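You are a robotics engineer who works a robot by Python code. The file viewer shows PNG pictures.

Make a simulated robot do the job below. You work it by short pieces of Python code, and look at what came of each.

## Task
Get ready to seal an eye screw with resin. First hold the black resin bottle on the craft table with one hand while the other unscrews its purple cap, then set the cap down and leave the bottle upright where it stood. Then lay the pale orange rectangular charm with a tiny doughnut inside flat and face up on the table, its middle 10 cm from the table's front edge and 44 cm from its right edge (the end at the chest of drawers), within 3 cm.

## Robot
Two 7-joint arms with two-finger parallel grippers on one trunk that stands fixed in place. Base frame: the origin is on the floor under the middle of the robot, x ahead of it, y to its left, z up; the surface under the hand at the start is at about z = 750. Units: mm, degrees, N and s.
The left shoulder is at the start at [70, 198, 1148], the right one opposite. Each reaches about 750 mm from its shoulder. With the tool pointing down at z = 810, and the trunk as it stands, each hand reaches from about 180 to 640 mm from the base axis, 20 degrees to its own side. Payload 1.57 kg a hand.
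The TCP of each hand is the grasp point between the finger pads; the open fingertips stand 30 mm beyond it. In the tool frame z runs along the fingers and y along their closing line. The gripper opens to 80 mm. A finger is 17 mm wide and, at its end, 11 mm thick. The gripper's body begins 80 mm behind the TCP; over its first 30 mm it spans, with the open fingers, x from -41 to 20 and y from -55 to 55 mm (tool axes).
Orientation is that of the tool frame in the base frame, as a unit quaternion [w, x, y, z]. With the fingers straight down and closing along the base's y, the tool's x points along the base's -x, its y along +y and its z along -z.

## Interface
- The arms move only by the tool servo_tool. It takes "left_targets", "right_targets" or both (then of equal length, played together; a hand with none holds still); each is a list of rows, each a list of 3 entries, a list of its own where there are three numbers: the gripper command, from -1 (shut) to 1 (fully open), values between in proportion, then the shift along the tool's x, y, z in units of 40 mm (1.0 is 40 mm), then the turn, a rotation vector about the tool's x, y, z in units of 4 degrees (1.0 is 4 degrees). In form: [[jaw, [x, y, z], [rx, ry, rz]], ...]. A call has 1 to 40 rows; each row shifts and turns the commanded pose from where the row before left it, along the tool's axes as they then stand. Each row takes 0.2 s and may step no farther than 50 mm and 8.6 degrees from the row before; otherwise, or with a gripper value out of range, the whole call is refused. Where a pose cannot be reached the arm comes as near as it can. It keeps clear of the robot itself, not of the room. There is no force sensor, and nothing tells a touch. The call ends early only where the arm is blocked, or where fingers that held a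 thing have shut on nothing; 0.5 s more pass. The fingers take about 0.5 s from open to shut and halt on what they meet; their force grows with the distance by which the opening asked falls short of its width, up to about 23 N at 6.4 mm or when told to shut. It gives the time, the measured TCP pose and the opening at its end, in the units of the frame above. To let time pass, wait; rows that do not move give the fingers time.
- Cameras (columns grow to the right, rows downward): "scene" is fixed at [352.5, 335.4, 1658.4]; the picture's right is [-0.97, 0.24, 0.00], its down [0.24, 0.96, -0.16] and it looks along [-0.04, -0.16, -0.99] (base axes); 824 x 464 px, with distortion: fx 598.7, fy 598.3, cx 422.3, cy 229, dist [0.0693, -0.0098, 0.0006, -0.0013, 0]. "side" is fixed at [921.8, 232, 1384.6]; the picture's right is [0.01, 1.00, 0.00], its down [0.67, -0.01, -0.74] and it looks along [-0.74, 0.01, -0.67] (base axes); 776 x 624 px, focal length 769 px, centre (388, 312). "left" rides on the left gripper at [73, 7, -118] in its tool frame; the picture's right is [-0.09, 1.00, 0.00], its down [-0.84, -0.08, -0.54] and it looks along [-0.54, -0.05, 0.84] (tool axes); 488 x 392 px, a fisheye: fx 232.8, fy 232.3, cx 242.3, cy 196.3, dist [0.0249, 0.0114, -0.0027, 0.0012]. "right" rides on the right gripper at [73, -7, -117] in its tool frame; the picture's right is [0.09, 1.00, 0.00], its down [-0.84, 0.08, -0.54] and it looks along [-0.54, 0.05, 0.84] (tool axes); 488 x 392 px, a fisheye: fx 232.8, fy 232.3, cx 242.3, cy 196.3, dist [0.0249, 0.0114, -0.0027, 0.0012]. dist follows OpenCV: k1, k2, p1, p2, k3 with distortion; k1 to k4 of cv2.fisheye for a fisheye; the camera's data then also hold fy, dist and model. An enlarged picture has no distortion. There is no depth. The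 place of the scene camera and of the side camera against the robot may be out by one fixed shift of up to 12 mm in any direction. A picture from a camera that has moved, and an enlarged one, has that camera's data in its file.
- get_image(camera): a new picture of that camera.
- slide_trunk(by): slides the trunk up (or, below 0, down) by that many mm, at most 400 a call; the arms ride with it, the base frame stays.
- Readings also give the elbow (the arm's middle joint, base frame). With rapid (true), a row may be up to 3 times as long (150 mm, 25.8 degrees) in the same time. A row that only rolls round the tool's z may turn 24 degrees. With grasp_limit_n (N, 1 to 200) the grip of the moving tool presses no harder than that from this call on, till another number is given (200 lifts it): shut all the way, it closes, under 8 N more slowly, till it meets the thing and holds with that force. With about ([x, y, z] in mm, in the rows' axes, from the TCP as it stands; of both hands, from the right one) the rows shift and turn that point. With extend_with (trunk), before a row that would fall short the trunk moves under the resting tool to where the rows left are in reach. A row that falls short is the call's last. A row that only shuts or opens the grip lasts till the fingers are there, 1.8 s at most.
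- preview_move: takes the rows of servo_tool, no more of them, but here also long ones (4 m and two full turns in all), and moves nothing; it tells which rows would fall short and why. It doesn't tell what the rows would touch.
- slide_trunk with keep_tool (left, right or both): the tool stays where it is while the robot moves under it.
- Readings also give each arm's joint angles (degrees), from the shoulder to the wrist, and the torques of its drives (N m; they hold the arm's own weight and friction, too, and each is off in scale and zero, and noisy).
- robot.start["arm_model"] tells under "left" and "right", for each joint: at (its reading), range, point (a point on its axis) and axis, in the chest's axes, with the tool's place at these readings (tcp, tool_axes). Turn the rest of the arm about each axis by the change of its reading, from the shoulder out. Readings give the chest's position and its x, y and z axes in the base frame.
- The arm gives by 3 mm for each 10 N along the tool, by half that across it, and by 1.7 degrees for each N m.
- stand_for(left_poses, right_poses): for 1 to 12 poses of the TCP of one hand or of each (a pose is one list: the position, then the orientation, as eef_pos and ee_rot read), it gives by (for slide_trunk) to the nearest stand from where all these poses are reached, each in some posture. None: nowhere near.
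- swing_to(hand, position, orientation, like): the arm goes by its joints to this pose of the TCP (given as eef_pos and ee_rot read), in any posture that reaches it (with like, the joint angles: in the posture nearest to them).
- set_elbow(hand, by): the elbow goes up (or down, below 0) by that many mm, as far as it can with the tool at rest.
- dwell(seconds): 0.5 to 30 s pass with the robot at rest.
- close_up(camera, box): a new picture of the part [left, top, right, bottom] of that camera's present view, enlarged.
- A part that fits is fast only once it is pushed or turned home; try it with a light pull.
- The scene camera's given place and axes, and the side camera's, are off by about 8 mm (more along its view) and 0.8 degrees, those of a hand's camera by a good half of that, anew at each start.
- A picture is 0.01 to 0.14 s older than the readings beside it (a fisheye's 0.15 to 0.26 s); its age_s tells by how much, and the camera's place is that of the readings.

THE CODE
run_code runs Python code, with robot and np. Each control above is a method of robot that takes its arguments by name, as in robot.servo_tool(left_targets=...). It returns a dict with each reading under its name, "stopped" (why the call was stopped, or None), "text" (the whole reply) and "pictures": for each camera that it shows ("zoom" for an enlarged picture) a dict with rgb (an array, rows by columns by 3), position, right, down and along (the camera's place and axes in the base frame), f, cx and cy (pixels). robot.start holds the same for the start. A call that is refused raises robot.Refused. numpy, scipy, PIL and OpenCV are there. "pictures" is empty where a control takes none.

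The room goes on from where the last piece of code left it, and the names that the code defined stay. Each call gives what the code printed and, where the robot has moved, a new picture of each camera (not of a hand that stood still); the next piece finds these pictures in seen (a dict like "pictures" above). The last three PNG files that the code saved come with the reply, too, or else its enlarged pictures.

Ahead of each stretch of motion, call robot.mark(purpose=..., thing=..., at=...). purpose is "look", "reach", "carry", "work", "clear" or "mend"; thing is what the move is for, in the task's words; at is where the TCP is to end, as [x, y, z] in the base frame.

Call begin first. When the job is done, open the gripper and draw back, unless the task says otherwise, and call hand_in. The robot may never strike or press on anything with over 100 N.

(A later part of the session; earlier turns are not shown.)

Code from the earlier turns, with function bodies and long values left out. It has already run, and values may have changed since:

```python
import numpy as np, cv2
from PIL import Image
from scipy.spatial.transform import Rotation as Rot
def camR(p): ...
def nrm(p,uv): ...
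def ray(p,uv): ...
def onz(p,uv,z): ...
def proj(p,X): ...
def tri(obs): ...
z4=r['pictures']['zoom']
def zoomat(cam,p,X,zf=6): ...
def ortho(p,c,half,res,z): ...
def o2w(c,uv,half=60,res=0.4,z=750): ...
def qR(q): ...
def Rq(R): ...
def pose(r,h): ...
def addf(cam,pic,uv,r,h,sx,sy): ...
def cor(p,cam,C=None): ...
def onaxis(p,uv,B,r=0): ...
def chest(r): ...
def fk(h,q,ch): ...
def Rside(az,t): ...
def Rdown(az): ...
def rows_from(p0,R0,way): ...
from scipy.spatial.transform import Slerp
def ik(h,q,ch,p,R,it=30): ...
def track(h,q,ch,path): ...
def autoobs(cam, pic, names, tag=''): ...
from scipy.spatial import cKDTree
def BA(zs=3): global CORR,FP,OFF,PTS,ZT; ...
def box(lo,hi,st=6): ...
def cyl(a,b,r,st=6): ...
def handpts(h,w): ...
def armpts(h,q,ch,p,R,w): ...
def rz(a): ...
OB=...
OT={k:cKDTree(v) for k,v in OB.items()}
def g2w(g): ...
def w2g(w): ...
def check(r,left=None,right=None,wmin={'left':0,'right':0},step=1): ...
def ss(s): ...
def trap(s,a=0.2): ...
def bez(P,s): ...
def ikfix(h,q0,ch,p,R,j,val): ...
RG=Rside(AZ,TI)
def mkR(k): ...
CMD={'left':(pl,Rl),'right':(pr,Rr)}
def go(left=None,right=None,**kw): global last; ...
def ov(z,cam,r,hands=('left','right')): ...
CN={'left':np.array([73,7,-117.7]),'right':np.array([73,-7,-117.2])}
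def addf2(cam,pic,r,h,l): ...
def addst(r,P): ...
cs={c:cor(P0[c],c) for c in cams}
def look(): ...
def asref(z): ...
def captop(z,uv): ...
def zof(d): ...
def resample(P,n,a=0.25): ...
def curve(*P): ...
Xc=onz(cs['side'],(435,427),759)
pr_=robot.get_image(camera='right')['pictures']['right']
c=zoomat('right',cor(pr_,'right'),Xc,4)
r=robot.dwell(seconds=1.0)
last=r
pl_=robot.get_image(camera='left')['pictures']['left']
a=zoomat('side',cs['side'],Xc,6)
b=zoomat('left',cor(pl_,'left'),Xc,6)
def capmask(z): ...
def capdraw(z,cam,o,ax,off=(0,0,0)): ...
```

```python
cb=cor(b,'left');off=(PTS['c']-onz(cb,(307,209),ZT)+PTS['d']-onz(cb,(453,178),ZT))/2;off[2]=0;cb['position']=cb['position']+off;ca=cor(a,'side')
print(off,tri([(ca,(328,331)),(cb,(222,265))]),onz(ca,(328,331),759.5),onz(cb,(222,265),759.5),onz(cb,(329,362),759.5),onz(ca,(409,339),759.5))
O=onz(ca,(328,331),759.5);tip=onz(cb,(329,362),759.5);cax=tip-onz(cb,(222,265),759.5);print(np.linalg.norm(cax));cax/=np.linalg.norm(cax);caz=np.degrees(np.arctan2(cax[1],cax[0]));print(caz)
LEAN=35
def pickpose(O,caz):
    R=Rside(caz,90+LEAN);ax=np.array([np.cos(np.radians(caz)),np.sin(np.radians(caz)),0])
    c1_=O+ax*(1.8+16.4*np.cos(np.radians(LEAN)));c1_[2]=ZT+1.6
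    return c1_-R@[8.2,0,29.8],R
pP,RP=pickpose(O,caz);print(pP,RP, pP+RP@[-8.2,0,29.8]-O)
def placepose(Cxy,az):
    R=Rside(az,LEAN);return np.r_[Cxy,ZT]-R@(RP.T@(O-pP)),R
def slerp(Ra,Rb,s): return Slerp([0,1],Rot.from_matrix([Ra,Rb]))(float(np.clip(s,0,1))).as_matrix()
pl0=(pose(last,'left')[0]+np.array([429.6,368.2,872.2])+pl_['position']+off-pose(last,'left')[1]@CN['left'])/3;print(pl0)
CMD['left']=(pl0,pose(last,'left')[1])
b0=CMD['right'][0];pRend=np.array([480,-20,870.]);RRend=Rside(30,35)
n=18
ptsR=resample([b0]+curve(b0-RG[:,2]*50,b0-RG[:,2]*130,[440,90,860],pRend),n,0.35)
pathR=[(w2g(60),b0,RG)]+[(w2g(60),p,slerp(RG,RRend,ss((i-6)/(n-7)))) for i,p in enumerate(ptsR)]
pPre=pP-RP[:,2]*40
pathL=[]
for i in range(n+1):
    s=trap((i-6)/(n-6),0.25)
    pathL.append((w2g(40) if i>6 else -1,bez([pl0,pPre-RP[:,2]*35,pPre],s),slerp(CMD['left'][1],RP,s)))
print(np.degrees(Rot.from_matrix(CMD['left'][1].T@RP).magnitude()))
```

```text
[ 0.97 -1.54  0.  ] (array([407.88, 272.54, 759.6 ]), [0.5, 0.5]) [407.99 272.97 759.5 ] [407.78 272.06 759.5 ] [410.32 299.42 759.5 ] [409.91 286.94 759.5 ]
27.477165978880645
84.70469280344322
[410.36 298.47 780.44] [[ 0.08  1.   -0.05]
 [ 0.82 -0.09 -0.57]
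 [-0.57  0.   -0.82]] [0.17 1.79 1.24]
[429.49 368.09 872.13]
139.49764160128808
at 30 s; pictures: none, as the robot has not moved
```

```python
O=np.array([407.9,272.7,759.5]);LEAN=45
def pickpose(O,caz):
    R=Rside(caz+180,90-LEAN);ax=np.array([np.cos(np.radians(caz)),np.sin(np.radians(caz)),0])
    c1_=O+ax*(1.6+16.4*np.cos(np.radians(LEAN)));c1_[2]=ZT+1.4
    return c1_-R@[-8.2,0,29.8],R
pP,RP=pickpose(O,caz);print(pP,pP+RP@[8.2,0,29.8]-O)
def placepose(Cxy,az):
    R=Rside(az,180-LEAN);return np.r_[Cxy,ZT]-R@(RP.T@(O-pP)),R
pQ,RQ=placepose([402,298],255);print(pQ,RQ@RP.T@cax)
pPre=pP-RP[:,2]*32
pathL=[]
for i in range(n+1):
    s=trap((i-5)/(n-5),0.25)
    pathL.append((w2g(40*min(1,s*2)),bez([pl0,pPre-RP[:,2]*45+[-8,0,0],pPre],s),slerp(CMD['left'][1],RP,s)))
OB['cap']=np.vstack([cyl(O,O+cax*12,9.8,2),cyl(O+cax*12,O+cax*27,5.5,2)]);OT['cap']=cKDTree(OB['cap'])
check(last,pathL,pathR)
def standpath(p0,R0,pQ,RQ,n=14):
    out=[]
    for i in range(1,n+1):
        s=trap(i/n,0.15);out.append((-1,bez([p0,p0+[-5,0,35],pQ+[0,0,35],pQ],s),slerp(R0,RQ,s)))
    return out
ext=[(w2g(40),pPre+(pP-pPre)*s,RP) for s in(0.3,0.6,1)]+standpath(pP+[0,0,8],RP,pQ+[0,0,6],RQ)+[(w2g(40),pQ,RQ)]
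check(last,pathL+ext,pathR+[pathR[-1]]*len(ext),wmin={'left':20,'right':0})
rl=rows_from(*CMD['left'],pathL+ext);rr=rows_from(*CMD['right'],pathR+[pathR[-1]]*len(ext))
print(max(np.linalg.norm(x[2])*4 for x in rl),max(np.linalg.norm(x[2])*4 for x in rr),max(np.linalg.norm(x[1])*40 for x in rr))
print(robot.preview_move(left_targets=rl,right_targets=rr)['text'])
```

```text
[410.53 301.05 778.  ] [0.15 1.59 3.23]
[397.21 280.13 778.2 ] [-0.  0.  1.]
{'left-table': (23.4, 18), 'left-lamp': (1.0, 12), 'left-tray': (72.6, 18), 'left-bottle': (17.0, 18), 'left-cup': (33.1, 14), 'left-cap': (20.9, 18), 'right-table': (17.6, 0), 'right-tray': (13.6, 0), 'right-bottle': (12.0, 0), 'right-cup': (69.2, 0), 'right-dish': (72.8, 0), 'right-cap': (18.1, 0), 'arms': (43.9, 0)}
left q end [-37.84 107.51  30.22  87.01 149.61 -83.94  84.74] min [-37.84 107.51  28.77  87.01 115.15 -89.47  67.76] max [-20.57 116.32  30.22 104.54 149.61 -83.94  84.74]
right q end [ 134.28   42.8  -124.    119.8  -113.28   36.13   65.29] min [  95.69  -18.09 -124.     65.43 -154.08   30.04   65.29] max [ 134.28   42.8  -103.67  122.5  -113.28   43.96   90.47]
{'left-table': (0.8, 21), 'left-lamp': (1.0, 12), 'left-tray': (66.9, 21), 'left-bottle': (15.9, 21), 'left-cup': (33.1, 14), 'left-cap': (0.2, 34), 'right-table': (17.6, 0), 'right-tray': (13.6, 0), 'right-bottle': (12.0, 0), 'right-cup': (69.2, 0), 'right-dish': (72.8, 0), 'right-cap': (18.1, 0), 'arms': (41.4, 1)}
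left q end [-34.42 157.35  21.95 137.81  88.06 -74.26 161.26] min [-39.71 106.33  17.74  87.01  88.06 -89.47  67.76] max [-15.23 157.35  30.22 138.11 149.61 -69.94 161.26]
right q end [ 134.28   42.8  -124.    119.8  -113.28   36.13   65.29] min [  95.69  -18.09 -124.     65.43 -154.08   30.04   65.29] max [ 134.28   42.8  -103.67  122.5  -113.28   43.96   90.47]
7.597475998159621 3.3143253144402656 31.42786367709947
every row is in reach
at 30 s; pictures: scene, side
```

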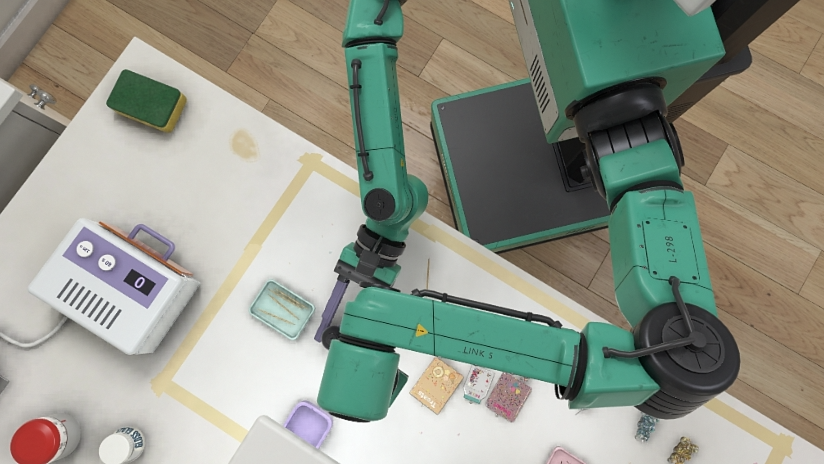

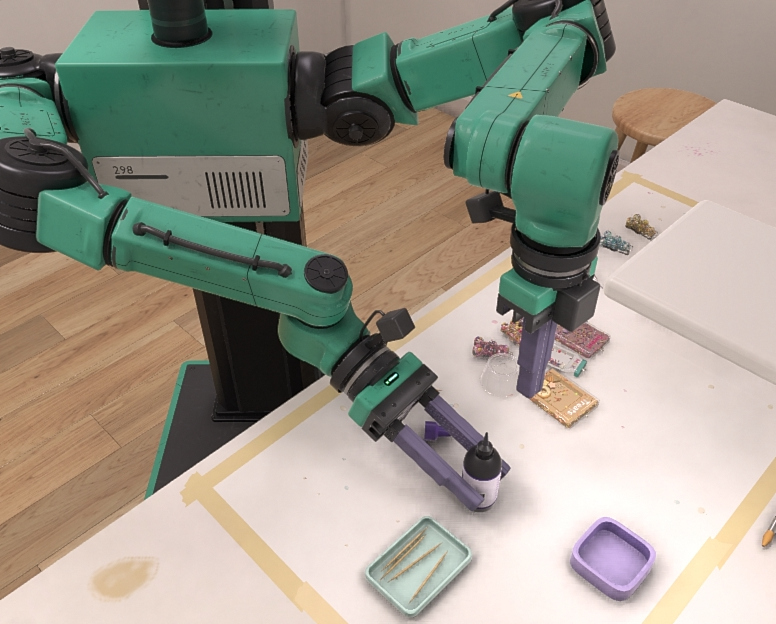

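```python
pQ,RQ=placepose([410,300],268)
pPre=pP+[0,0,12]
n=22;nr=15
ptsR=resample([b0]+curve(b0-RG[:,2]*50,b0-RG[:,2]*130,[440,90,860],pRend),nr,0.4)
pathR=[(w2g(60),b0,RG)]+[(w2g(60),p,slerp(RG,RRend,ss((i-5)/(nr-6)))) for i,p in enumerate(ptsR)]
pathR+=[pathR[-1]]*(n-nr)
pathL=[]
for i in range(n+1):
    s=trap((i-6)/(n-9),0.25);s2=trap((i-9)/(n-9),0.2)
    pathL.append((w2g(42*min(1,s*3)),bez([pl0,[408,315,840],pPre+[0,0,12],pPre],s),slerp(CMD['left'][1],RP,s2)))
check(last,pathL,pathR)
def standpath(p0,R0,pQ,RQ,n=14):
    out=[]
    for i in range(1,n+1):
        s=trap(i/n,0.15);out.append((-1,bez([p0,p0+[-3,-6,14],pQ+[0,4,18],pQ],s),slerp(R0,RQ,s)))
    return out
ext=[(w2g(42),pP,RP)]+standpath(pP+[0,0,8],RP,pQ+[0,0,6],RQ)+[(w2g(40),pQ,RQ)]
check(last,pathL+ext,pathR+[pathR[-1]]*len(ext),wmin={'left':20,'right':0})
rl=rows_from(*CMD['left'],pathL+ext);rr=rows_from(*CMD['right'],pathR+[pathR[-1]]*len(ext))
print(max(np.linalg.norm(x[2])*4 for x in rl),max(np.linalg.norm(x[2])*4 for x in rr),max(np.linalg.norm(x[1])*40 for x in rr))
print(robot.preview_move(left_targets=rl,right_targets=rr)['text'])
# sensitivity to the elbow's place
ch=chest(last);Q=track('left',last['left_joint angles'],ch,pathL)
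for i in(14,16,18,20,22):
    out=[]
    for dq in(-25,-12,0,12,25):
        q,c_=ikfix('left',Q[i][0],ch,pathL[i][1],pathL[i][2],2,Q[i][0][2]+dq);out.append(round(OT['lamp'].query(armpts('left',q,ch,pathL[i][1],pathL[i][2],42))[0].min()))
    print(i,out)
```

```text
{'left-table': (9.0, 18), 'left-lamp': (33.8, 0), 'left-tray': (66.1, 22), 'left-bottle': (10.8, 17), 'left-cup': (38.4, 22), 'left-cap': (10.3, 17), 'right-table': (17.6, 0), 'right-tray': (13.6, 0), 'right-bottle': (12.0, 0), 'right-cup': (69.2, 0), 'right-dish': (72.8, 0), 'right-cap': (18.1, 0), 'arms': (43.9, 0)}
left q end [-38.31 106.21  30.81  92.57 148.03 -79.72  87.48] min [-38.31 106.21  27.42  92.57 114.15 -89.16  67.76] max [-19.64 116.32  30.81 113.31 148.03 -79.02  87.48]
right q end [ 135.1    42.31 -124.84  119.79 -113.15   35.57   65.81] min [  95.69  -18.09 -124.84   65.43 -154.08   30.04   65.81] max [ 135.1    42.31 -103.69  122.78 -113.15   43.96   90.49]
{'left-table': (0.8, 23), 'left-lamp': (33.8, 0), 'left-tray': (61.4, 38), 'left-bottle': (10.8, 17), 'left-cup': (33.0, 23), 'left-cap': (0.9, 25), 'right-table': (17.6, 0), 'right-tray': (13.6, 0), 'right-bottle': (12.0, 0), 'right-cup': (69.2, 0), 'right-dish': (72.8, 0), 'right-cap': (18.1, 0), 'arms': (41.4, 2)}
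left q end [-39.41 161.5   24.87 125.96 100.81 -77.19 162.1 ] min [-40.56 105.92  20.64  92.17 100.81 -89.16  67.76] max [-19.64 161.5   30.81 127.57 148.37 -70.18 162.1 ]
right q end [ 135.1    42.31 -124.84  119.79 -113.15   35.57   65.81] min [  95.69  -18.09 -124.84   65.43 -154.08   30.04   65.81] max [ 135.1    42.31 -103.69  122.78 -113.15   43.96   90.49]
7.567005755280113 4.04531604040893 40.85282596812833
every row is in reach
14 [38, 36, 36, 37, 37]
16 [46, 44, 43, 43, 42]
18 [45, 51, 52, 52, 52]
20 [35, 43, 47, 49, 51]
22 [32, 41, 45, 47, 49]
at 30 s; pictures: scene, side
```

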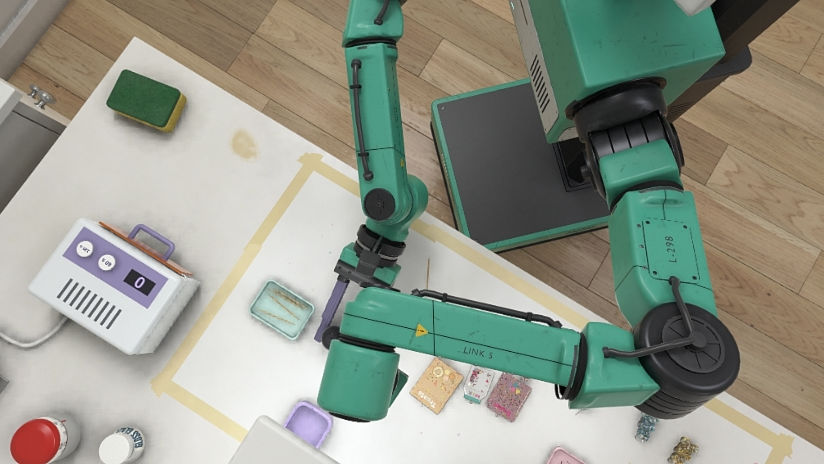

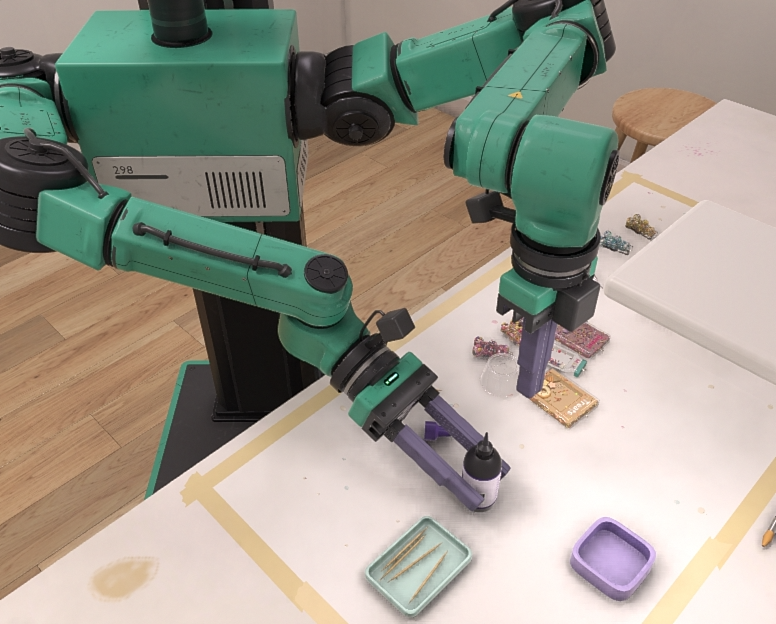

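```python
wall=onz(cs['right'],[(15,140),(110,205)],0);print(wall,onz(cs['side'],[(0,215),(340,72)],0))
pathL=[]
for i in range(n+1):
    s=trap((i-6)/(n-7),0.25);s2=trap((i-9)/(n-9),0.2)
    pathL.append((w2g(42*min(1,s*3)),bez([pl0,[398,312,835],pPre+[-8,-3,12],pPre],s),slerp(CMD['left'][1],RP,s2)))
check(last,pathL,pathR)
Q=track('left',last['left_joint angles'],ch,pathL)
m=min(OT['lamp'].query(armpts('left',q,ch,p,R,42))[0].min() for (q,_),(g,p,R) in zip(Q,pathL))
dw=wall[1]-wall[0];dist=abs(np.cross(dw/np.linalg.norm(dw),np.array([220,-400,0])-wall[0])[2]);print(m,dist)
if m>22 and dist>200:
    robot.mark(purpose='mend',thing='purple cap',at=[float(v) for v in pP])
    r=go(pathL,pathR)
    a=zoomat('side',cs['side'],O+[0,10,5],6);b=robot.close_up(camera='left',box=[185,115,295,225])['pictures']['zoom']
    Image.fromarray(capdraw(dict(b,rgb=ov(b,'left',last,['left'])),'left',O,cax)).save('b.png');Image.fromarray(capdraw(dict(a,rgb=ov(a,'side',last,['left'])),'side',O,cax)).save('a.png')
```

```text
[[  753.88 -1537.37     0.  ]
 [ 1234.74  -756.88     0.  ]] [[-1115.38 -1000.7      0.  ]
 [-2155.      35.13     0.  ]]
{'left-table': (11.6, 19), 'left-lamp': (32.3, 15), 'left-tray': (66.1, 22), 'left-bottle': (15.0, 18), 'left-cup': (37.2, 14), 'left-cap': (9.8, 18), 'right-table': (17.6, 0), 'right-tray': (13.6, 0), 'right-bottle': (12.0, 0), 'right-cup': (69.2, 0), 'right-dish': (72.8, 0), 'right-cap': (18.1, 0), 'arms': (43.9, 0)}
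left q end [-38.03 106.42  30.35  92.52 148.27 -79.62  87.31] min [-38.03 106.42  26.89  92.52 113.99 -89.16  67.76] max [-18.75 116.32  30.35 113.58 148.27 -79.55  87.31]
right q end [ 135.1    42.31 -124.84  119.79 -113.15   35.57   65.81] min [  95.69  -18.09 -124.84   65.43 -154.08   30.04   65.81] max [ 135.1    42.31 -103.69  122.78 -113.15   43.96   90.49]
32.279572675540685 1051.1333342865958
clock: 35.8
left_eef_pos: [410.2, 301.0, 789.2]
left_ee_rot: [-0.284, -0.62, 0.683, -0.259]
left_grip_width: 41.9
left_joint angles: [-36.7, 105.7, 29.4, 93.2, 148.0, -79.9, 87.3]
left_joint torques: [8.17, 7.8, 6.86, -1.05, 0.1, -0.05, -0.05]
left_elbow: [138.4, 432.4, 1018.7]
right_eef_pos: [479.9, -21.2, 869.5]
right_ee_rot: [-0.117, 0.857, 0.23, 0.447]
right_grip_width: 59.7
right_joint angles: [134.6, 43.3, -123.8, 120.5, -113.5, 36.7, 65.4]
right_joint torques: [8.54, -2.22, 5.9, -2.72, 0.0, -0.29, -0.05]
right_elbow: [222.1, -352.0, 1097.4]
left joints allow a turn about the tool's z of: [260.0, -90.0]
right joints allow a turn about the tool's z of: [120.0, -280.0]
trunk travel left (down, up): [-542.0, 398.0]
chest position: [1.3, 0.2, 967.1]
chest axes: [[1.0, 0.0, -0.0025], [0.0, 1.0, -0.0008], [0.0025, 0.0008, 1.0]]
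left meas-cmd [-0.33 -0.05 -0.8 ] [-0.25 -0.07 -0.2 ]
right meas-cmd [-0.1 -1.2 -0.5] [-0.24 -0.16 -0.11]
left left sx -1 sy -1 [105. 299.]
left left sx 1 sy -1 [ 87. 211.]
left left sx -1 sy 1 [360. 275.]
left left sx 1 sy 1 [356. 185.]
left cap [-769.78  594.5 ]
side left sx -1 sy -1 [399. 423.]
side left sx 1 sy -1 [333. 374.]
side left sx -1 sy 1 [411. 227.]
side left sx 1 sy 1 [347. 179.]
side cap [697.78 331.51]
at 36 s; pictures: scene, right, left, side, b.png, a.png
```

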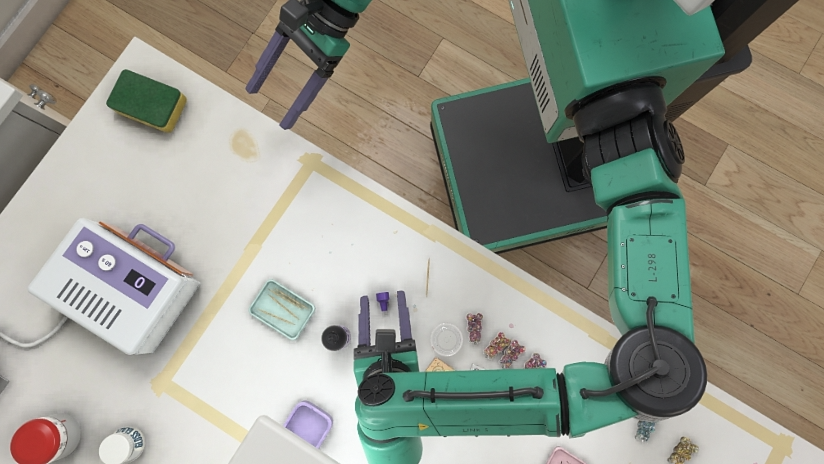

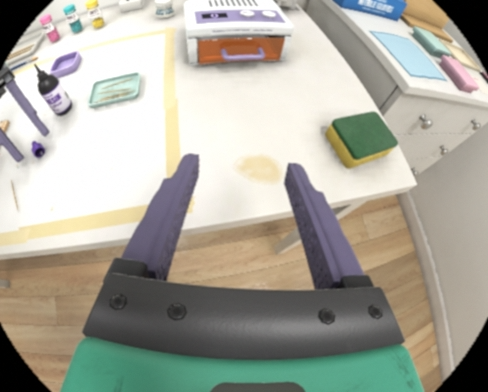

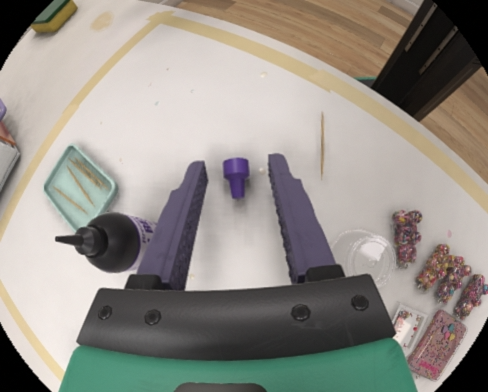

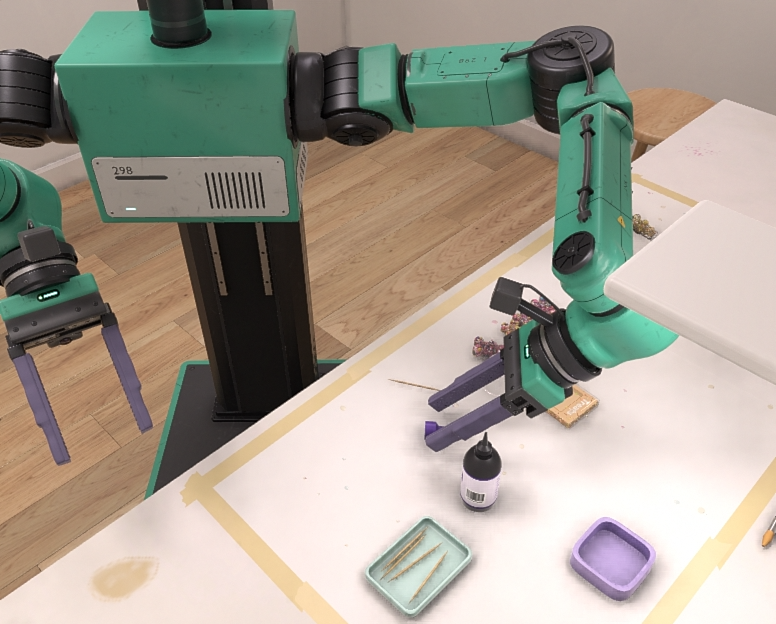

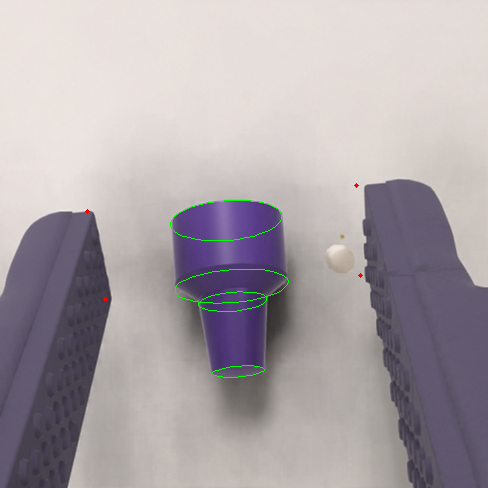

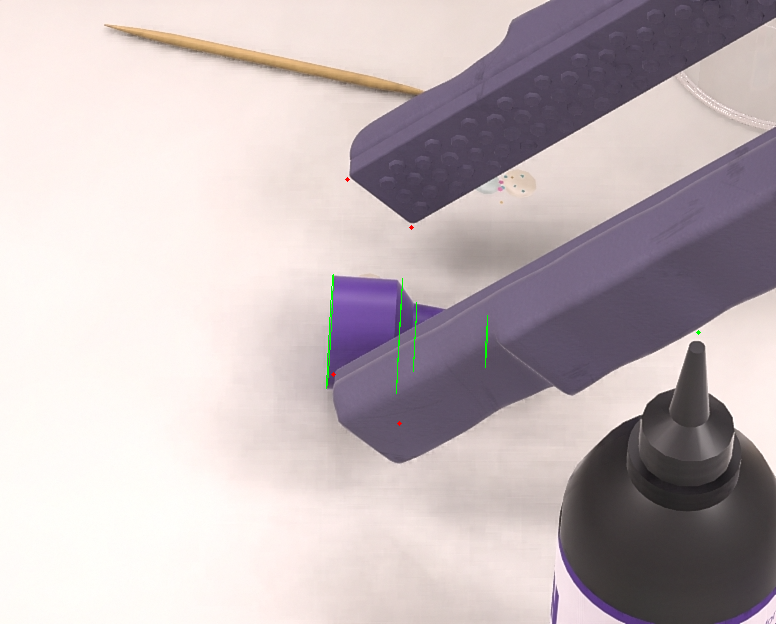

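```python
pP2=pP+[0,-0.5,-0.3]
robot.mark(purpose='mend',thing='purple cap',at=[float(v) for v in pP2])
r=go([(w2g(34),pP2+[0,0,7],RP),(w2g(32),pP2+[0,0,2],RP),(w2g(32),pP2,RP),(-1,pP2,RP)],grasp_limit_n=4)
a=zoomat('side',cs['side'],O+[0,10,5],6);b=robot.close_up(camera='left',box=[195,130,277,212])['pictures']['zoom'];c=zoomat('scene',cs['scene'],O+[0,10,5],6)
bheld=b
Image.fromarray(b['rgb']).save('b.png');Image.fromarray(capdraw(a,'side',O,cax)).save('a.png');Image.fromarray(c['rgb']).save('c.png')
```

```text
clock: 37.9
left_eef_pos: [408.8, 302.0, 777.3]
left_ee_rot: [-0.283, -0.621, 0.683, -0.261]
left_grip_width: 19.0
left_joint angles: [-37.9, 105.4, 28.9, 93.8, 147.5, -78.1, 86.2]
left_joint torques: [8.23, 7.88, 7.11, -1.03, 0.15, -0.02, -0.11]
left_elbow: [138.6, 433.6, 1016.3]
right_eef_pos: [479.7, -21.1, 869.6]
right_ee_rot: [-0.117, 0.857, 0.23, 0.447]
right_grip_width: 59.7
right_joint angles: [134.6, 43.3, -123.8, 120.5, -113.5, 36.7, 65.4]
right_joint torques: [8.9, -1.54, 5.74, -2.5, 0.02, -0.31, -0.05]
right_elbow: [222.1, -352.0, 1097.4]
left joints allow a turn about the tool's z of: [260.0, -90.0]
trunk travel left (down, up): [-542.0, 398.0]
chest position: [1.1, 0.3, 967.1]
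chest axes: [[1.0, 0.0, -0.0022], [0.0, 1.0, -0.0009], [0.0022, 0.0009, 1.0]]
left meas-cmd [-1.73  1.45 -0.4 ] [-0.3  -0.26 -0.03]
at 38 s; pictures: scene, left, side, b.png, a.png, c.png
```

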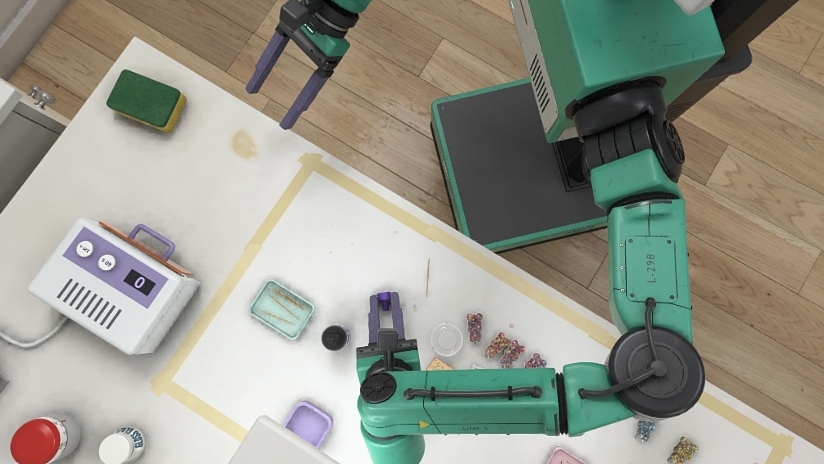

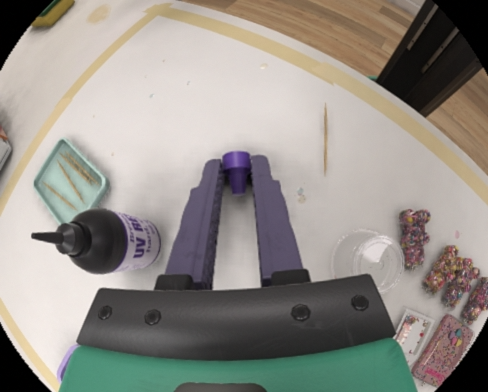

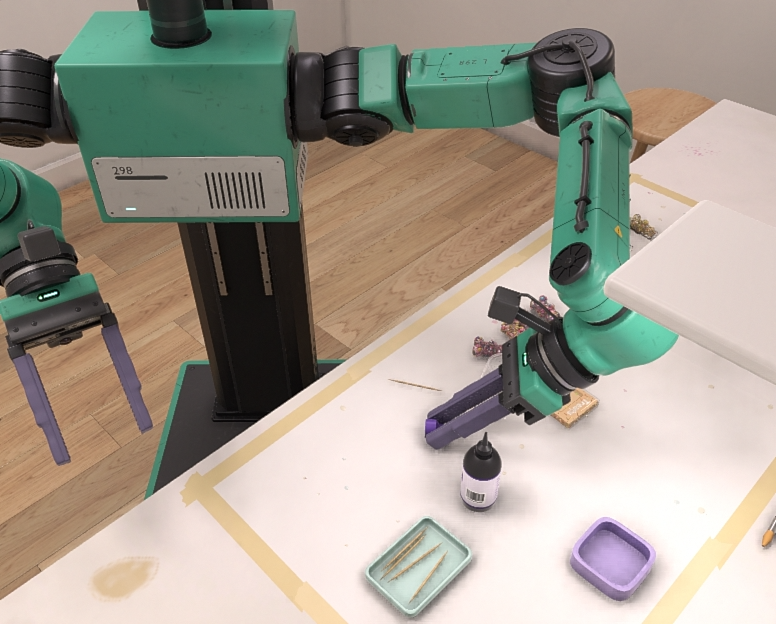

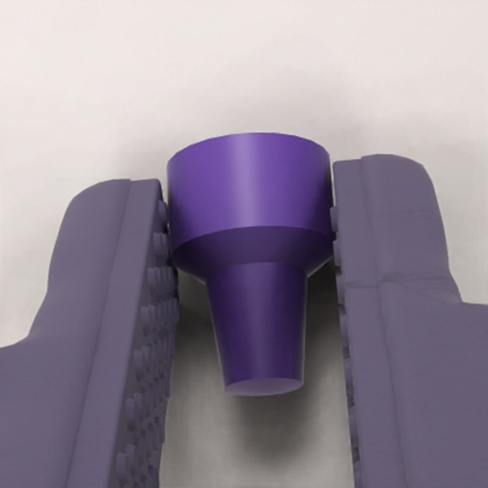

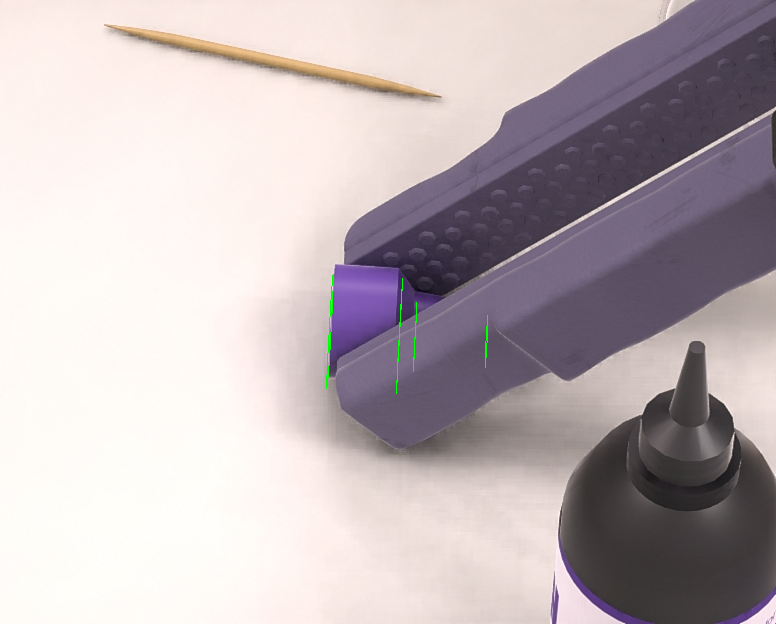

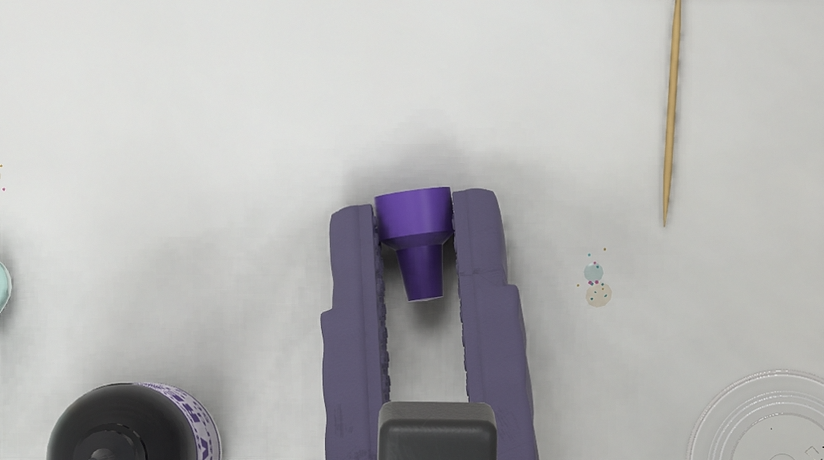

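```python
Kt=RP.T@(O+cax*6-pP2);K0=O+cax*6;K1=np.array([408,292,ZT+6]);RQ=Rside(266,135)
pL=[(-1,pP2+[0,0,3],RP),(-1,pP2+[0,0,7],RP)];n=14
for i in range(1,n+1):
    s=trap(i/n,0.15);R=slerp(RP,RQ,s);K=bez([K0+[0,0,8],K0+[-6,0,20],K1+[-6,-5,24],K1+[0,0,5]],s);pL.append((-1,K-R@Kt,R))
check(last,pL,None,wmin={'left':19,'right':0})
pv=robot.preview_move(left_targets=rows_from(*CMD['left'],pL));print(pv['text'])
pQ=K1-RQ@Kt
if 'every row' in pv['text']:
    robot.mark(purpose='mend',thing='purple cap',at=[float(v) for v in pQ])
    r=go(pL)
    a=zoomat('side',cs['side'],K1,6);b=robot.close_up(camera='left',box=[195,130,277,212])['pictures']['zoom'];c=zoomat('scene',cs['scene'],K1,6)
    Image.fromarray(np.hstack([bheld['rgb'],b['rgb']])).save('b.png');Image.fromarray(capdraw(a,'side',K1+[0,0,-1],np.array([0,0,1.]))).save('a.png');Image.fromarray(capdraw(c,'scene',K1+[0,0,-1],np.array([0,0,1.]))).save('c.png')
```

```text
{'left-table': (3.5, 0), 'left-lamp': (48.1, 1), 'left-tray': (75.5, 15), 'left-bottle': (15.6, 0), 'left-cup': (43.8, 0), 'left-cap': (0.3, 11)}
left q end [-37.68 162.84  25.02 127.53 101.27 -75.98 161.53] min [-39.96 106.56  19.14  91.54 101.27 -78.97  85.38] max [-18.89 162.84  30.01 129.38 149.21 -69.6  161.53]
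right q end [ 134.03   42.46 -123.71  119.65 -113.58   36.56   65.51] min [ 134.03   42.46 -123.71  119.65 -113.58   36.56   65.51] max [ 134.03   42.46 -123.71  119.65 -113.58   36.56   65.51]
every row is in reach
clock: 42.1
left_eef_pos: [406.1, 273.9, 783.6]
left_ee_rot: [0.281, -0.63, 0.677, 0.257]
left_grip_width: 19.1
left_joint angles: [-47.1, 145.9, 36.2, 129.3, 90.2, -92.8, 163.9]
left_joint torques: [9.84, 1.43, 4.79, -1.67, -0.73, -0.51, -0.13]
left_elbow: [241.4, 323.5, 1097.7]
right_eef_pos: [479.9, -22.0, 869.9]
right_ee_rot: [-0.118, 0.857, 0.231, 0.446]
right_grip_width: 59.7
right_joint angles: [134.5, 43.3, -123.8, 120.6, -113.8, 36.8, 65.6]
right_joint torques: [8.76, -2.1, 5.97, -2.54, -0.02, -0.26, -0.03]
right_elbow: [222.2, -351.9, 1097.5]
left joints allow a turn about the tool's z of: [330.0, 0.0]
trunk travel left (down, up): [-542.0, 398.0]
chest position: [1.8, 0.4, 967.1]
chest axes: [[1.0, 0.0, -0.0024], [0.0, 1.0, -0.0001], [0.0024, 0.0001, 1.0]]
left meas-cmd [-0.68  0.06  0.9 ] [-0.26 -0.33 -0.26]
at 42 s; pictures: scene, left, side, b.png, a.png, c.png
```

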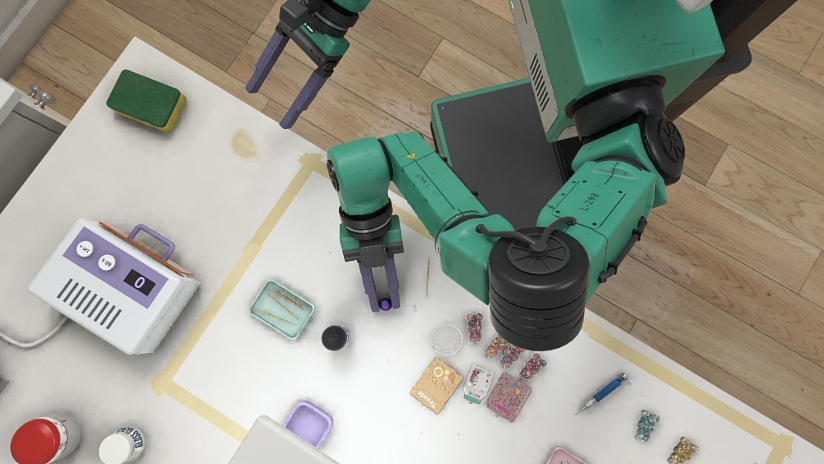

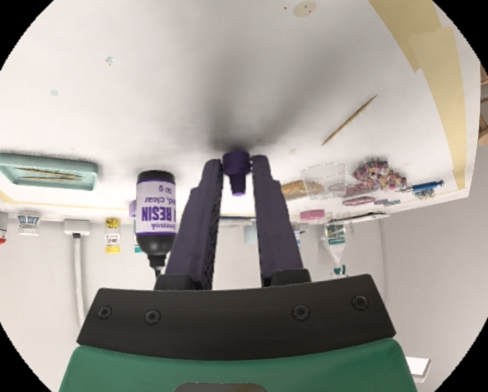

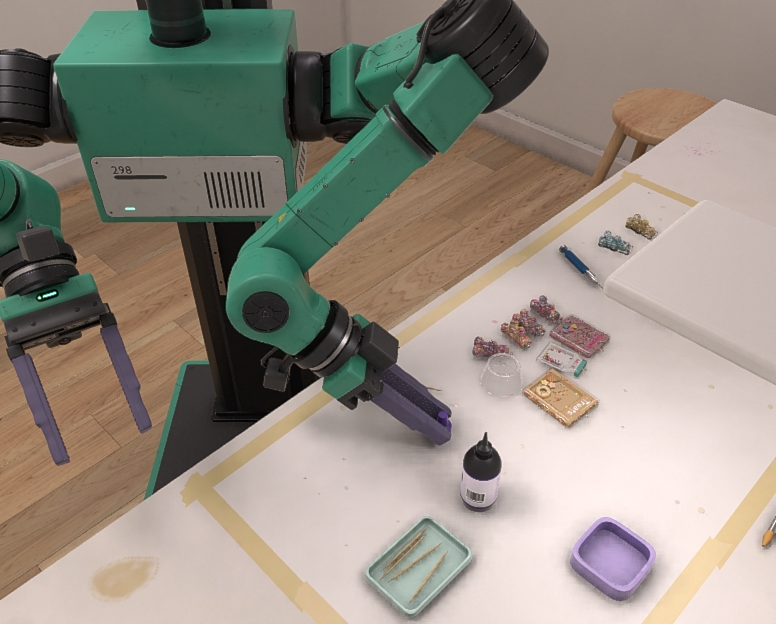

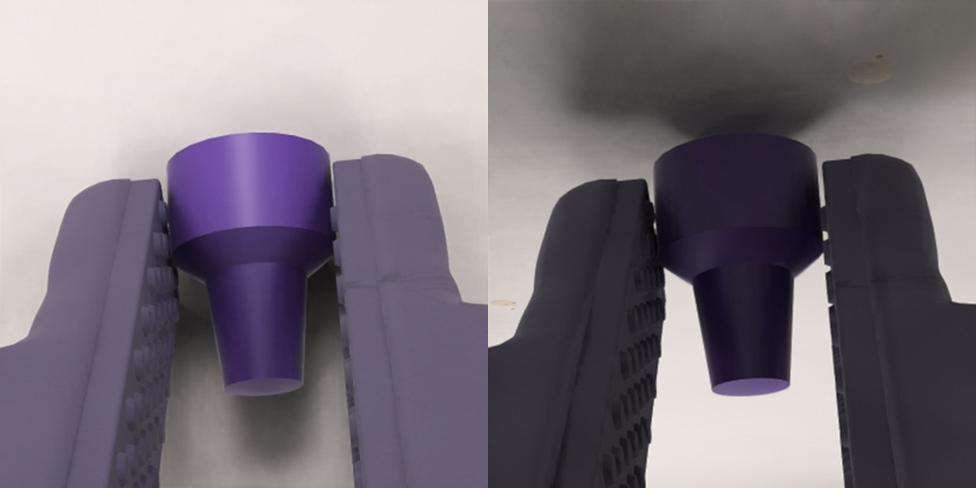

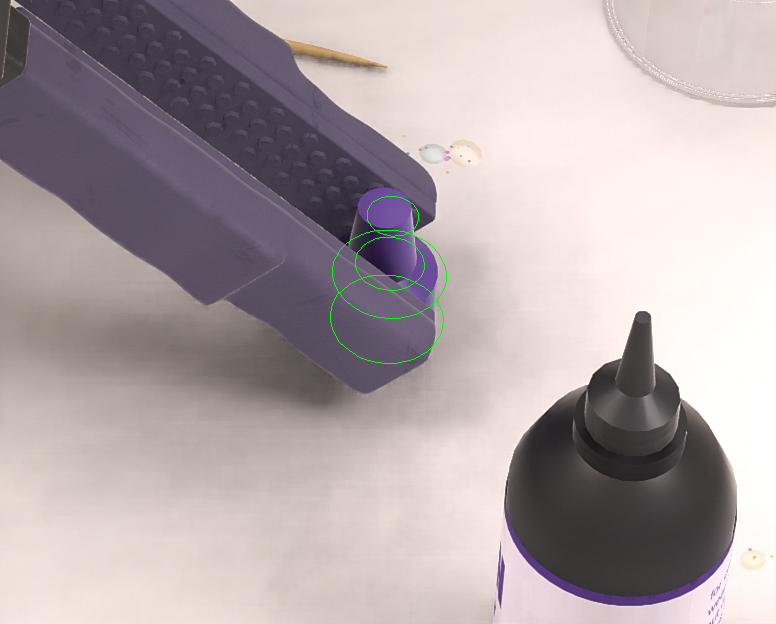

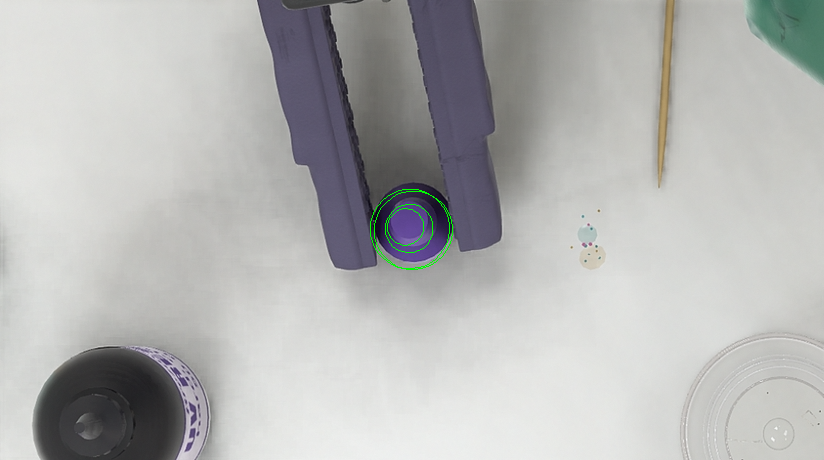

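```python
T,e_=tri([(cor(a,'side'),(385,208)),(cor(c,'scene'),(406,224))]);drop=T[2]-26.8-ZT;print(T,e_,drop)
drop=min(drop,7.5)
p0=CMD['left'][0];pQ=p0-[0,0,drop]
robot.mark(purpose='mend',thing='purple cap',at=[float(v) for v in pQ])
r=go([(-1,p0-[0,0,drop*0.6],RQ),(-1,pQ,RQ),(-1,pQ,RQ),(w2g(44),pQ,RQ)])
a=zoomat('side',cs['side'],K1,6);b=robot.close_up(camera='left',box=[185,115,295,225])['pictures']['zoom'];zch=zoomat('scene',cs['scene'],[345,420,755],6)
Image.fromarray(b['rgb']).save('b.png');Image.fromarray(a['rgb']).save('a.png');Image.fromarray(zch['rgb']).save('c.png')
```

```text
[407.55 291.15 783.07] [0.4, 0.4] 6.544718107782842
clock: 43.2
left_eef_pos: [406.6, 274.9, 775.9]
left_ee_rot: [0.28, -0.631, 0.676, 0.259]
left_grip_width: 44.4
left_joint angles: [-50.7, 143.5, 38.4, 128.8, 87.6, -95.2, 164.2]
left_joint torques: [9.35, 2.4, 4.99, -1.67, -0.72, -0.52, -0.08]
left_elbow: [245.8, 335.3, 1086.9]
right_eef_pos: [480.0, -22.0, 869.8]
right_ee_rot: [-0.118, 0.857, 0.231, 0.446]
right_grip_width: 59.7
right_joint angles: [134.5, 43.3, -123.8, 120.6, -113.8, 36.8, 65.6]
right_joint torques: [8.94, -1.78, 6.17, -2.57, -0.01, -0.29, -0.05]
right_elbow: [222.2, -351.9, 1097.5]
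left joints allow a turn about the tool's z of: [330.0, -10.0]
trunk travel left (down, up): [-542.0, 398.0]
chest position: [1.9, 0.4, 967.3]
chest axes: [[1.0, 0.0, -0.0025], [0.0, 1.0, -0.0001], [0.0025, 0.0001, 1.0]]
left meas-cmd [-0.18  1.06 -0.26] [-0.18 -0.17 -0.02]
at 43 s; pictures: scene, left, side, b.png, a.png, c.png
```

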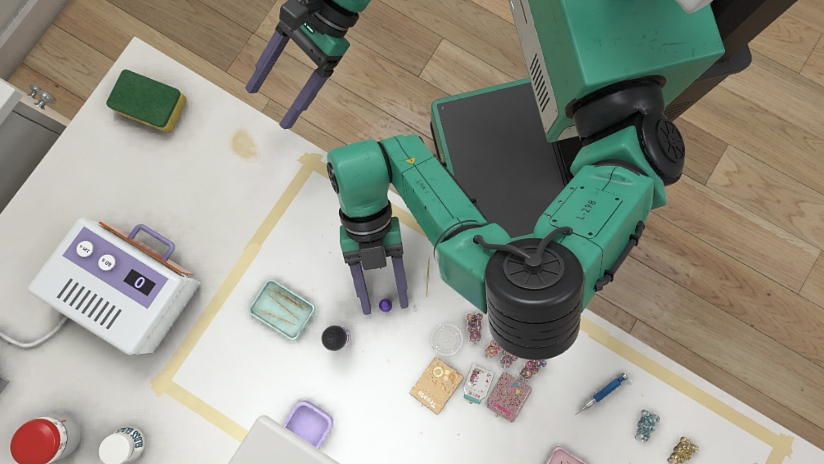

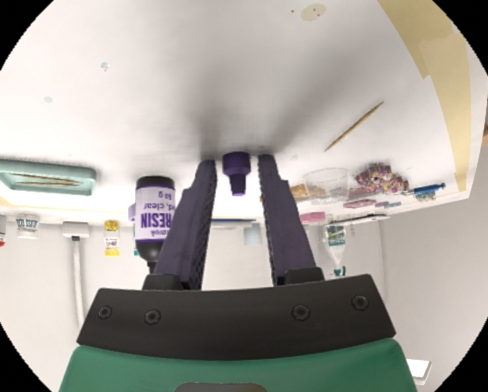

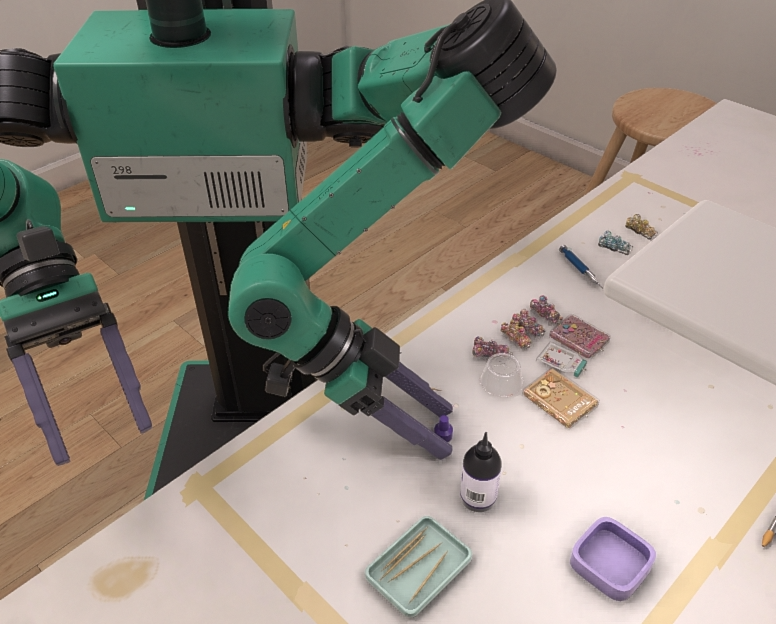

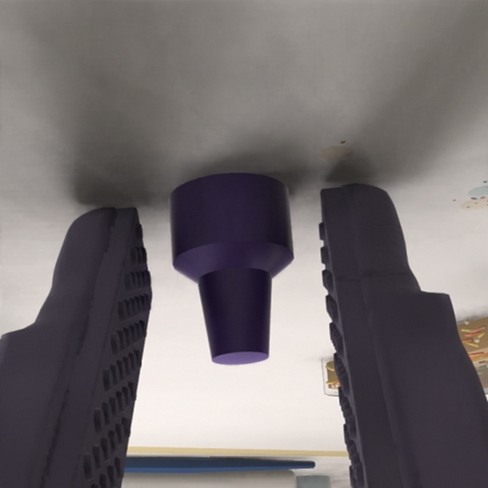

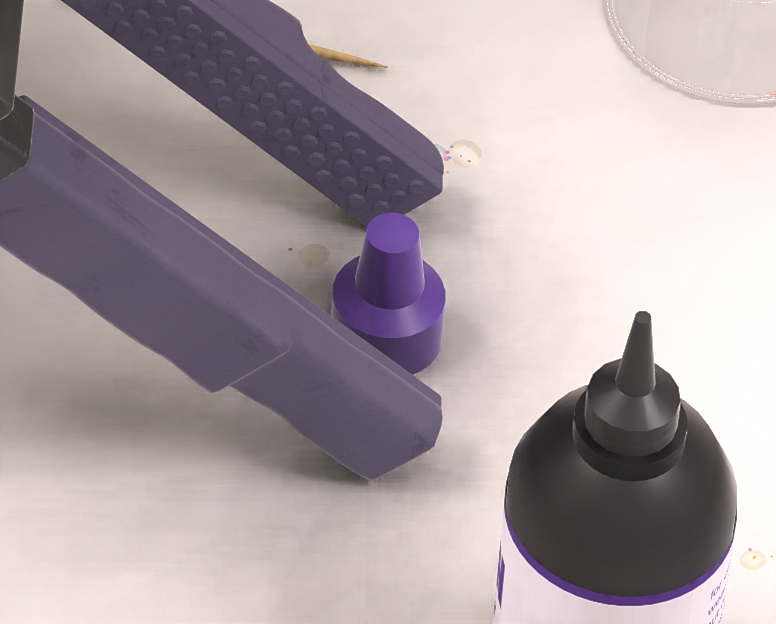

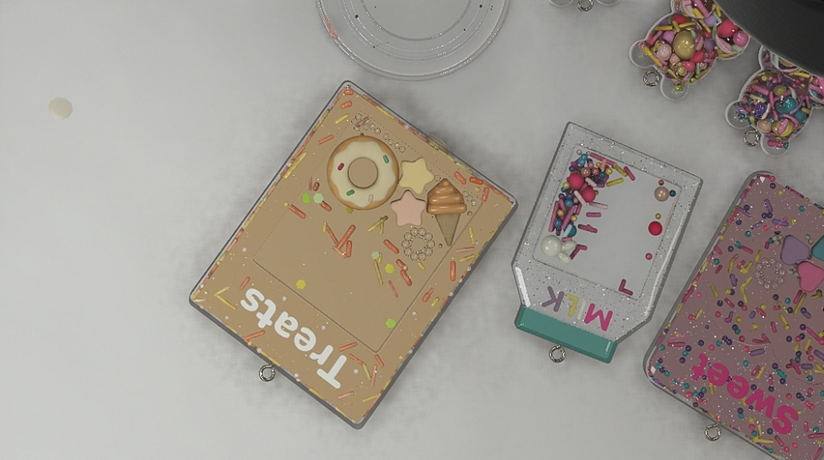

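```python
cz=cor(zch,'scene')
Cn=onz(cz,[(346,78),(520,201),(360,431),(188,302)],756);Cc=Cn.mean(0)
u=(Cn[2]-Cn[1]+Cn[3]-Cn[0])/2;Lc=np.linalg.norm(u);u/=Lc;v=np.array([-u[1],u[0],0]);chaz=np.degrees(np.arctan2(u[1],u[0]))
print(Cc,Lc,chaz,[((x-Cc)@u,(x-Cc)@v) for x in Cn])
Mk=onz(cz,[(513,265),(514,326),(611,363),(557,361),(568,122),(704,180)],756);print([(round((x-Cc)@u,1),round((x-Cc)@v,1)) for x in Mk])
c4=cor(z4,'scene');corner=onz(c4,(268,77),ZT);fe=onz(c4,[(400,156),(600,280),(823,424)],ZT);re=onz(c4,[(146,242),(0,443)],ZT)
fe2=onz(cs['side'],[(0,598),(724,99)],ZT);print(corner,fe,fe2,re)
E=np.vstack([corner,fe,fe2]);ef=np.linalg.svd(E-E.mean(0))[2][0];ef*=np.sign(ef[1]);en=np.array([ef[1],-ef[0],0]);print(np.degrees(np.arctan2(ef[1],ef[0])),(E-corner)@en,(re-corner)@ef)
TG=corner+440*ef+(100+((E-corner)@en).mean())*en;print('target',TG)
OB['cap']=cyl([407.5,291,750],[407.5,291,777],10,2);OT['cap']=cKDTree(OB['cap'])
OB['milk']=np.vstack([np.linspace(Mk[i],Mk[j],20)+[0,0,z] for i,j in[(4,0),(0,1),(1,3),(3,2),(2,5)] for z in(-5,0,4)]);OT['milk']=cKDTree(OB['milk'])
RC=Rdown(chaz+180);pG=Cc+u*9;pG[2]=ZT+31.3;pPre=pG+[0,0,20]
p0=CMD['left'][0];n=16;pL=[]
pts=resample([p0]+curve(p0+[0,-4,18],p0+[0,-8,75],pPre+[0,0,60],pPre),n,0.25)
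for i,p in enumerate(pts):
    s=trap((i-1)/(n-3),0.2);pL.append((w2g(44+22*ss((i-3)/6)),p,slerp(RQ,RC,s)))
check(last,pL+[(w2g(66),pG,RC)],None)
rl=rows_from(*CMD['left'],pL);print(max(np.linalg.norm(x[2])*4 for x in rl));print(robot.preview_move(left_targets=rl)['text'])
```

```text
[359.9  422.08 756.  ] 66.35935494330415 40.7337706508746 [(np.float64(-32.67443950386734), np.float64(-25.75647251317884)), (np.float64(-33.68491543943687), np.float64(25.756472513178817)), (np.float64(33.211928367638535), np.float64(25.736728473172505)), (np.float64(33.147426575665556), np.float64(-25.73672847317253))]
[(np.float64(-20.3), np.float64(33.1)), (np.float64(-8.7), np.float64(41.6)), (np.float64(-15.4), np.float64(65.7)), (np.float64(-8.1), np.float64(54.8)), (np.float64(-56.0), np.float64(24.4)), (np.float64(-64.1), np.float64(59.2))]
[ 700.17 -216.93  749.73] [[ 607.5  -124.98  749.73]
 [ 471.81   13.82  749.73]
 [ 327.15  167.25  749.73]] [[ 584.98 -105.1   749.73]
 [-355.78  837.18  749.73]] [[ 817.28 -101.32  749.73]
 [ 951.27   33.39  749.73]]
134.99964739413466 [ 0.   -0.51  1.69  7.89 -2.37 -1.31] [-1.06 -0.55]
target [460.39 165.54 749.73]
{'left-table': (1.0, 16), 'left-lamp': (36.5, 14), 'left-tray': (62.7, 0), 'left-bottle': (28.6, 5), 'left-cup': (34.8, 6), 'left-cap': (11.2, 2), 'left-milk': (9.0, 16)}
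left q end [ -19.56   77.03   30.88  116.66   83.72 -104.96   61.  ] min [ -51.02   77.03   30.88  116.17   83.72 -108.84   61.  ] max [-16.84 144.03  40.57 135.65  90.61 -95.32 163.64]
right q end [ 134.19   42.84 -123.91  119.73 -113.15   36.33   64.82] min [ 134.19   42.84 -123.91  119.73 -113.15   36.33   64.82] max [ 134.19   42.84 -123.91  119.73 -113.15   36.33   64.82]
6.055804323973927
every row is in reach
at 43 s; pictures: scene, side
```

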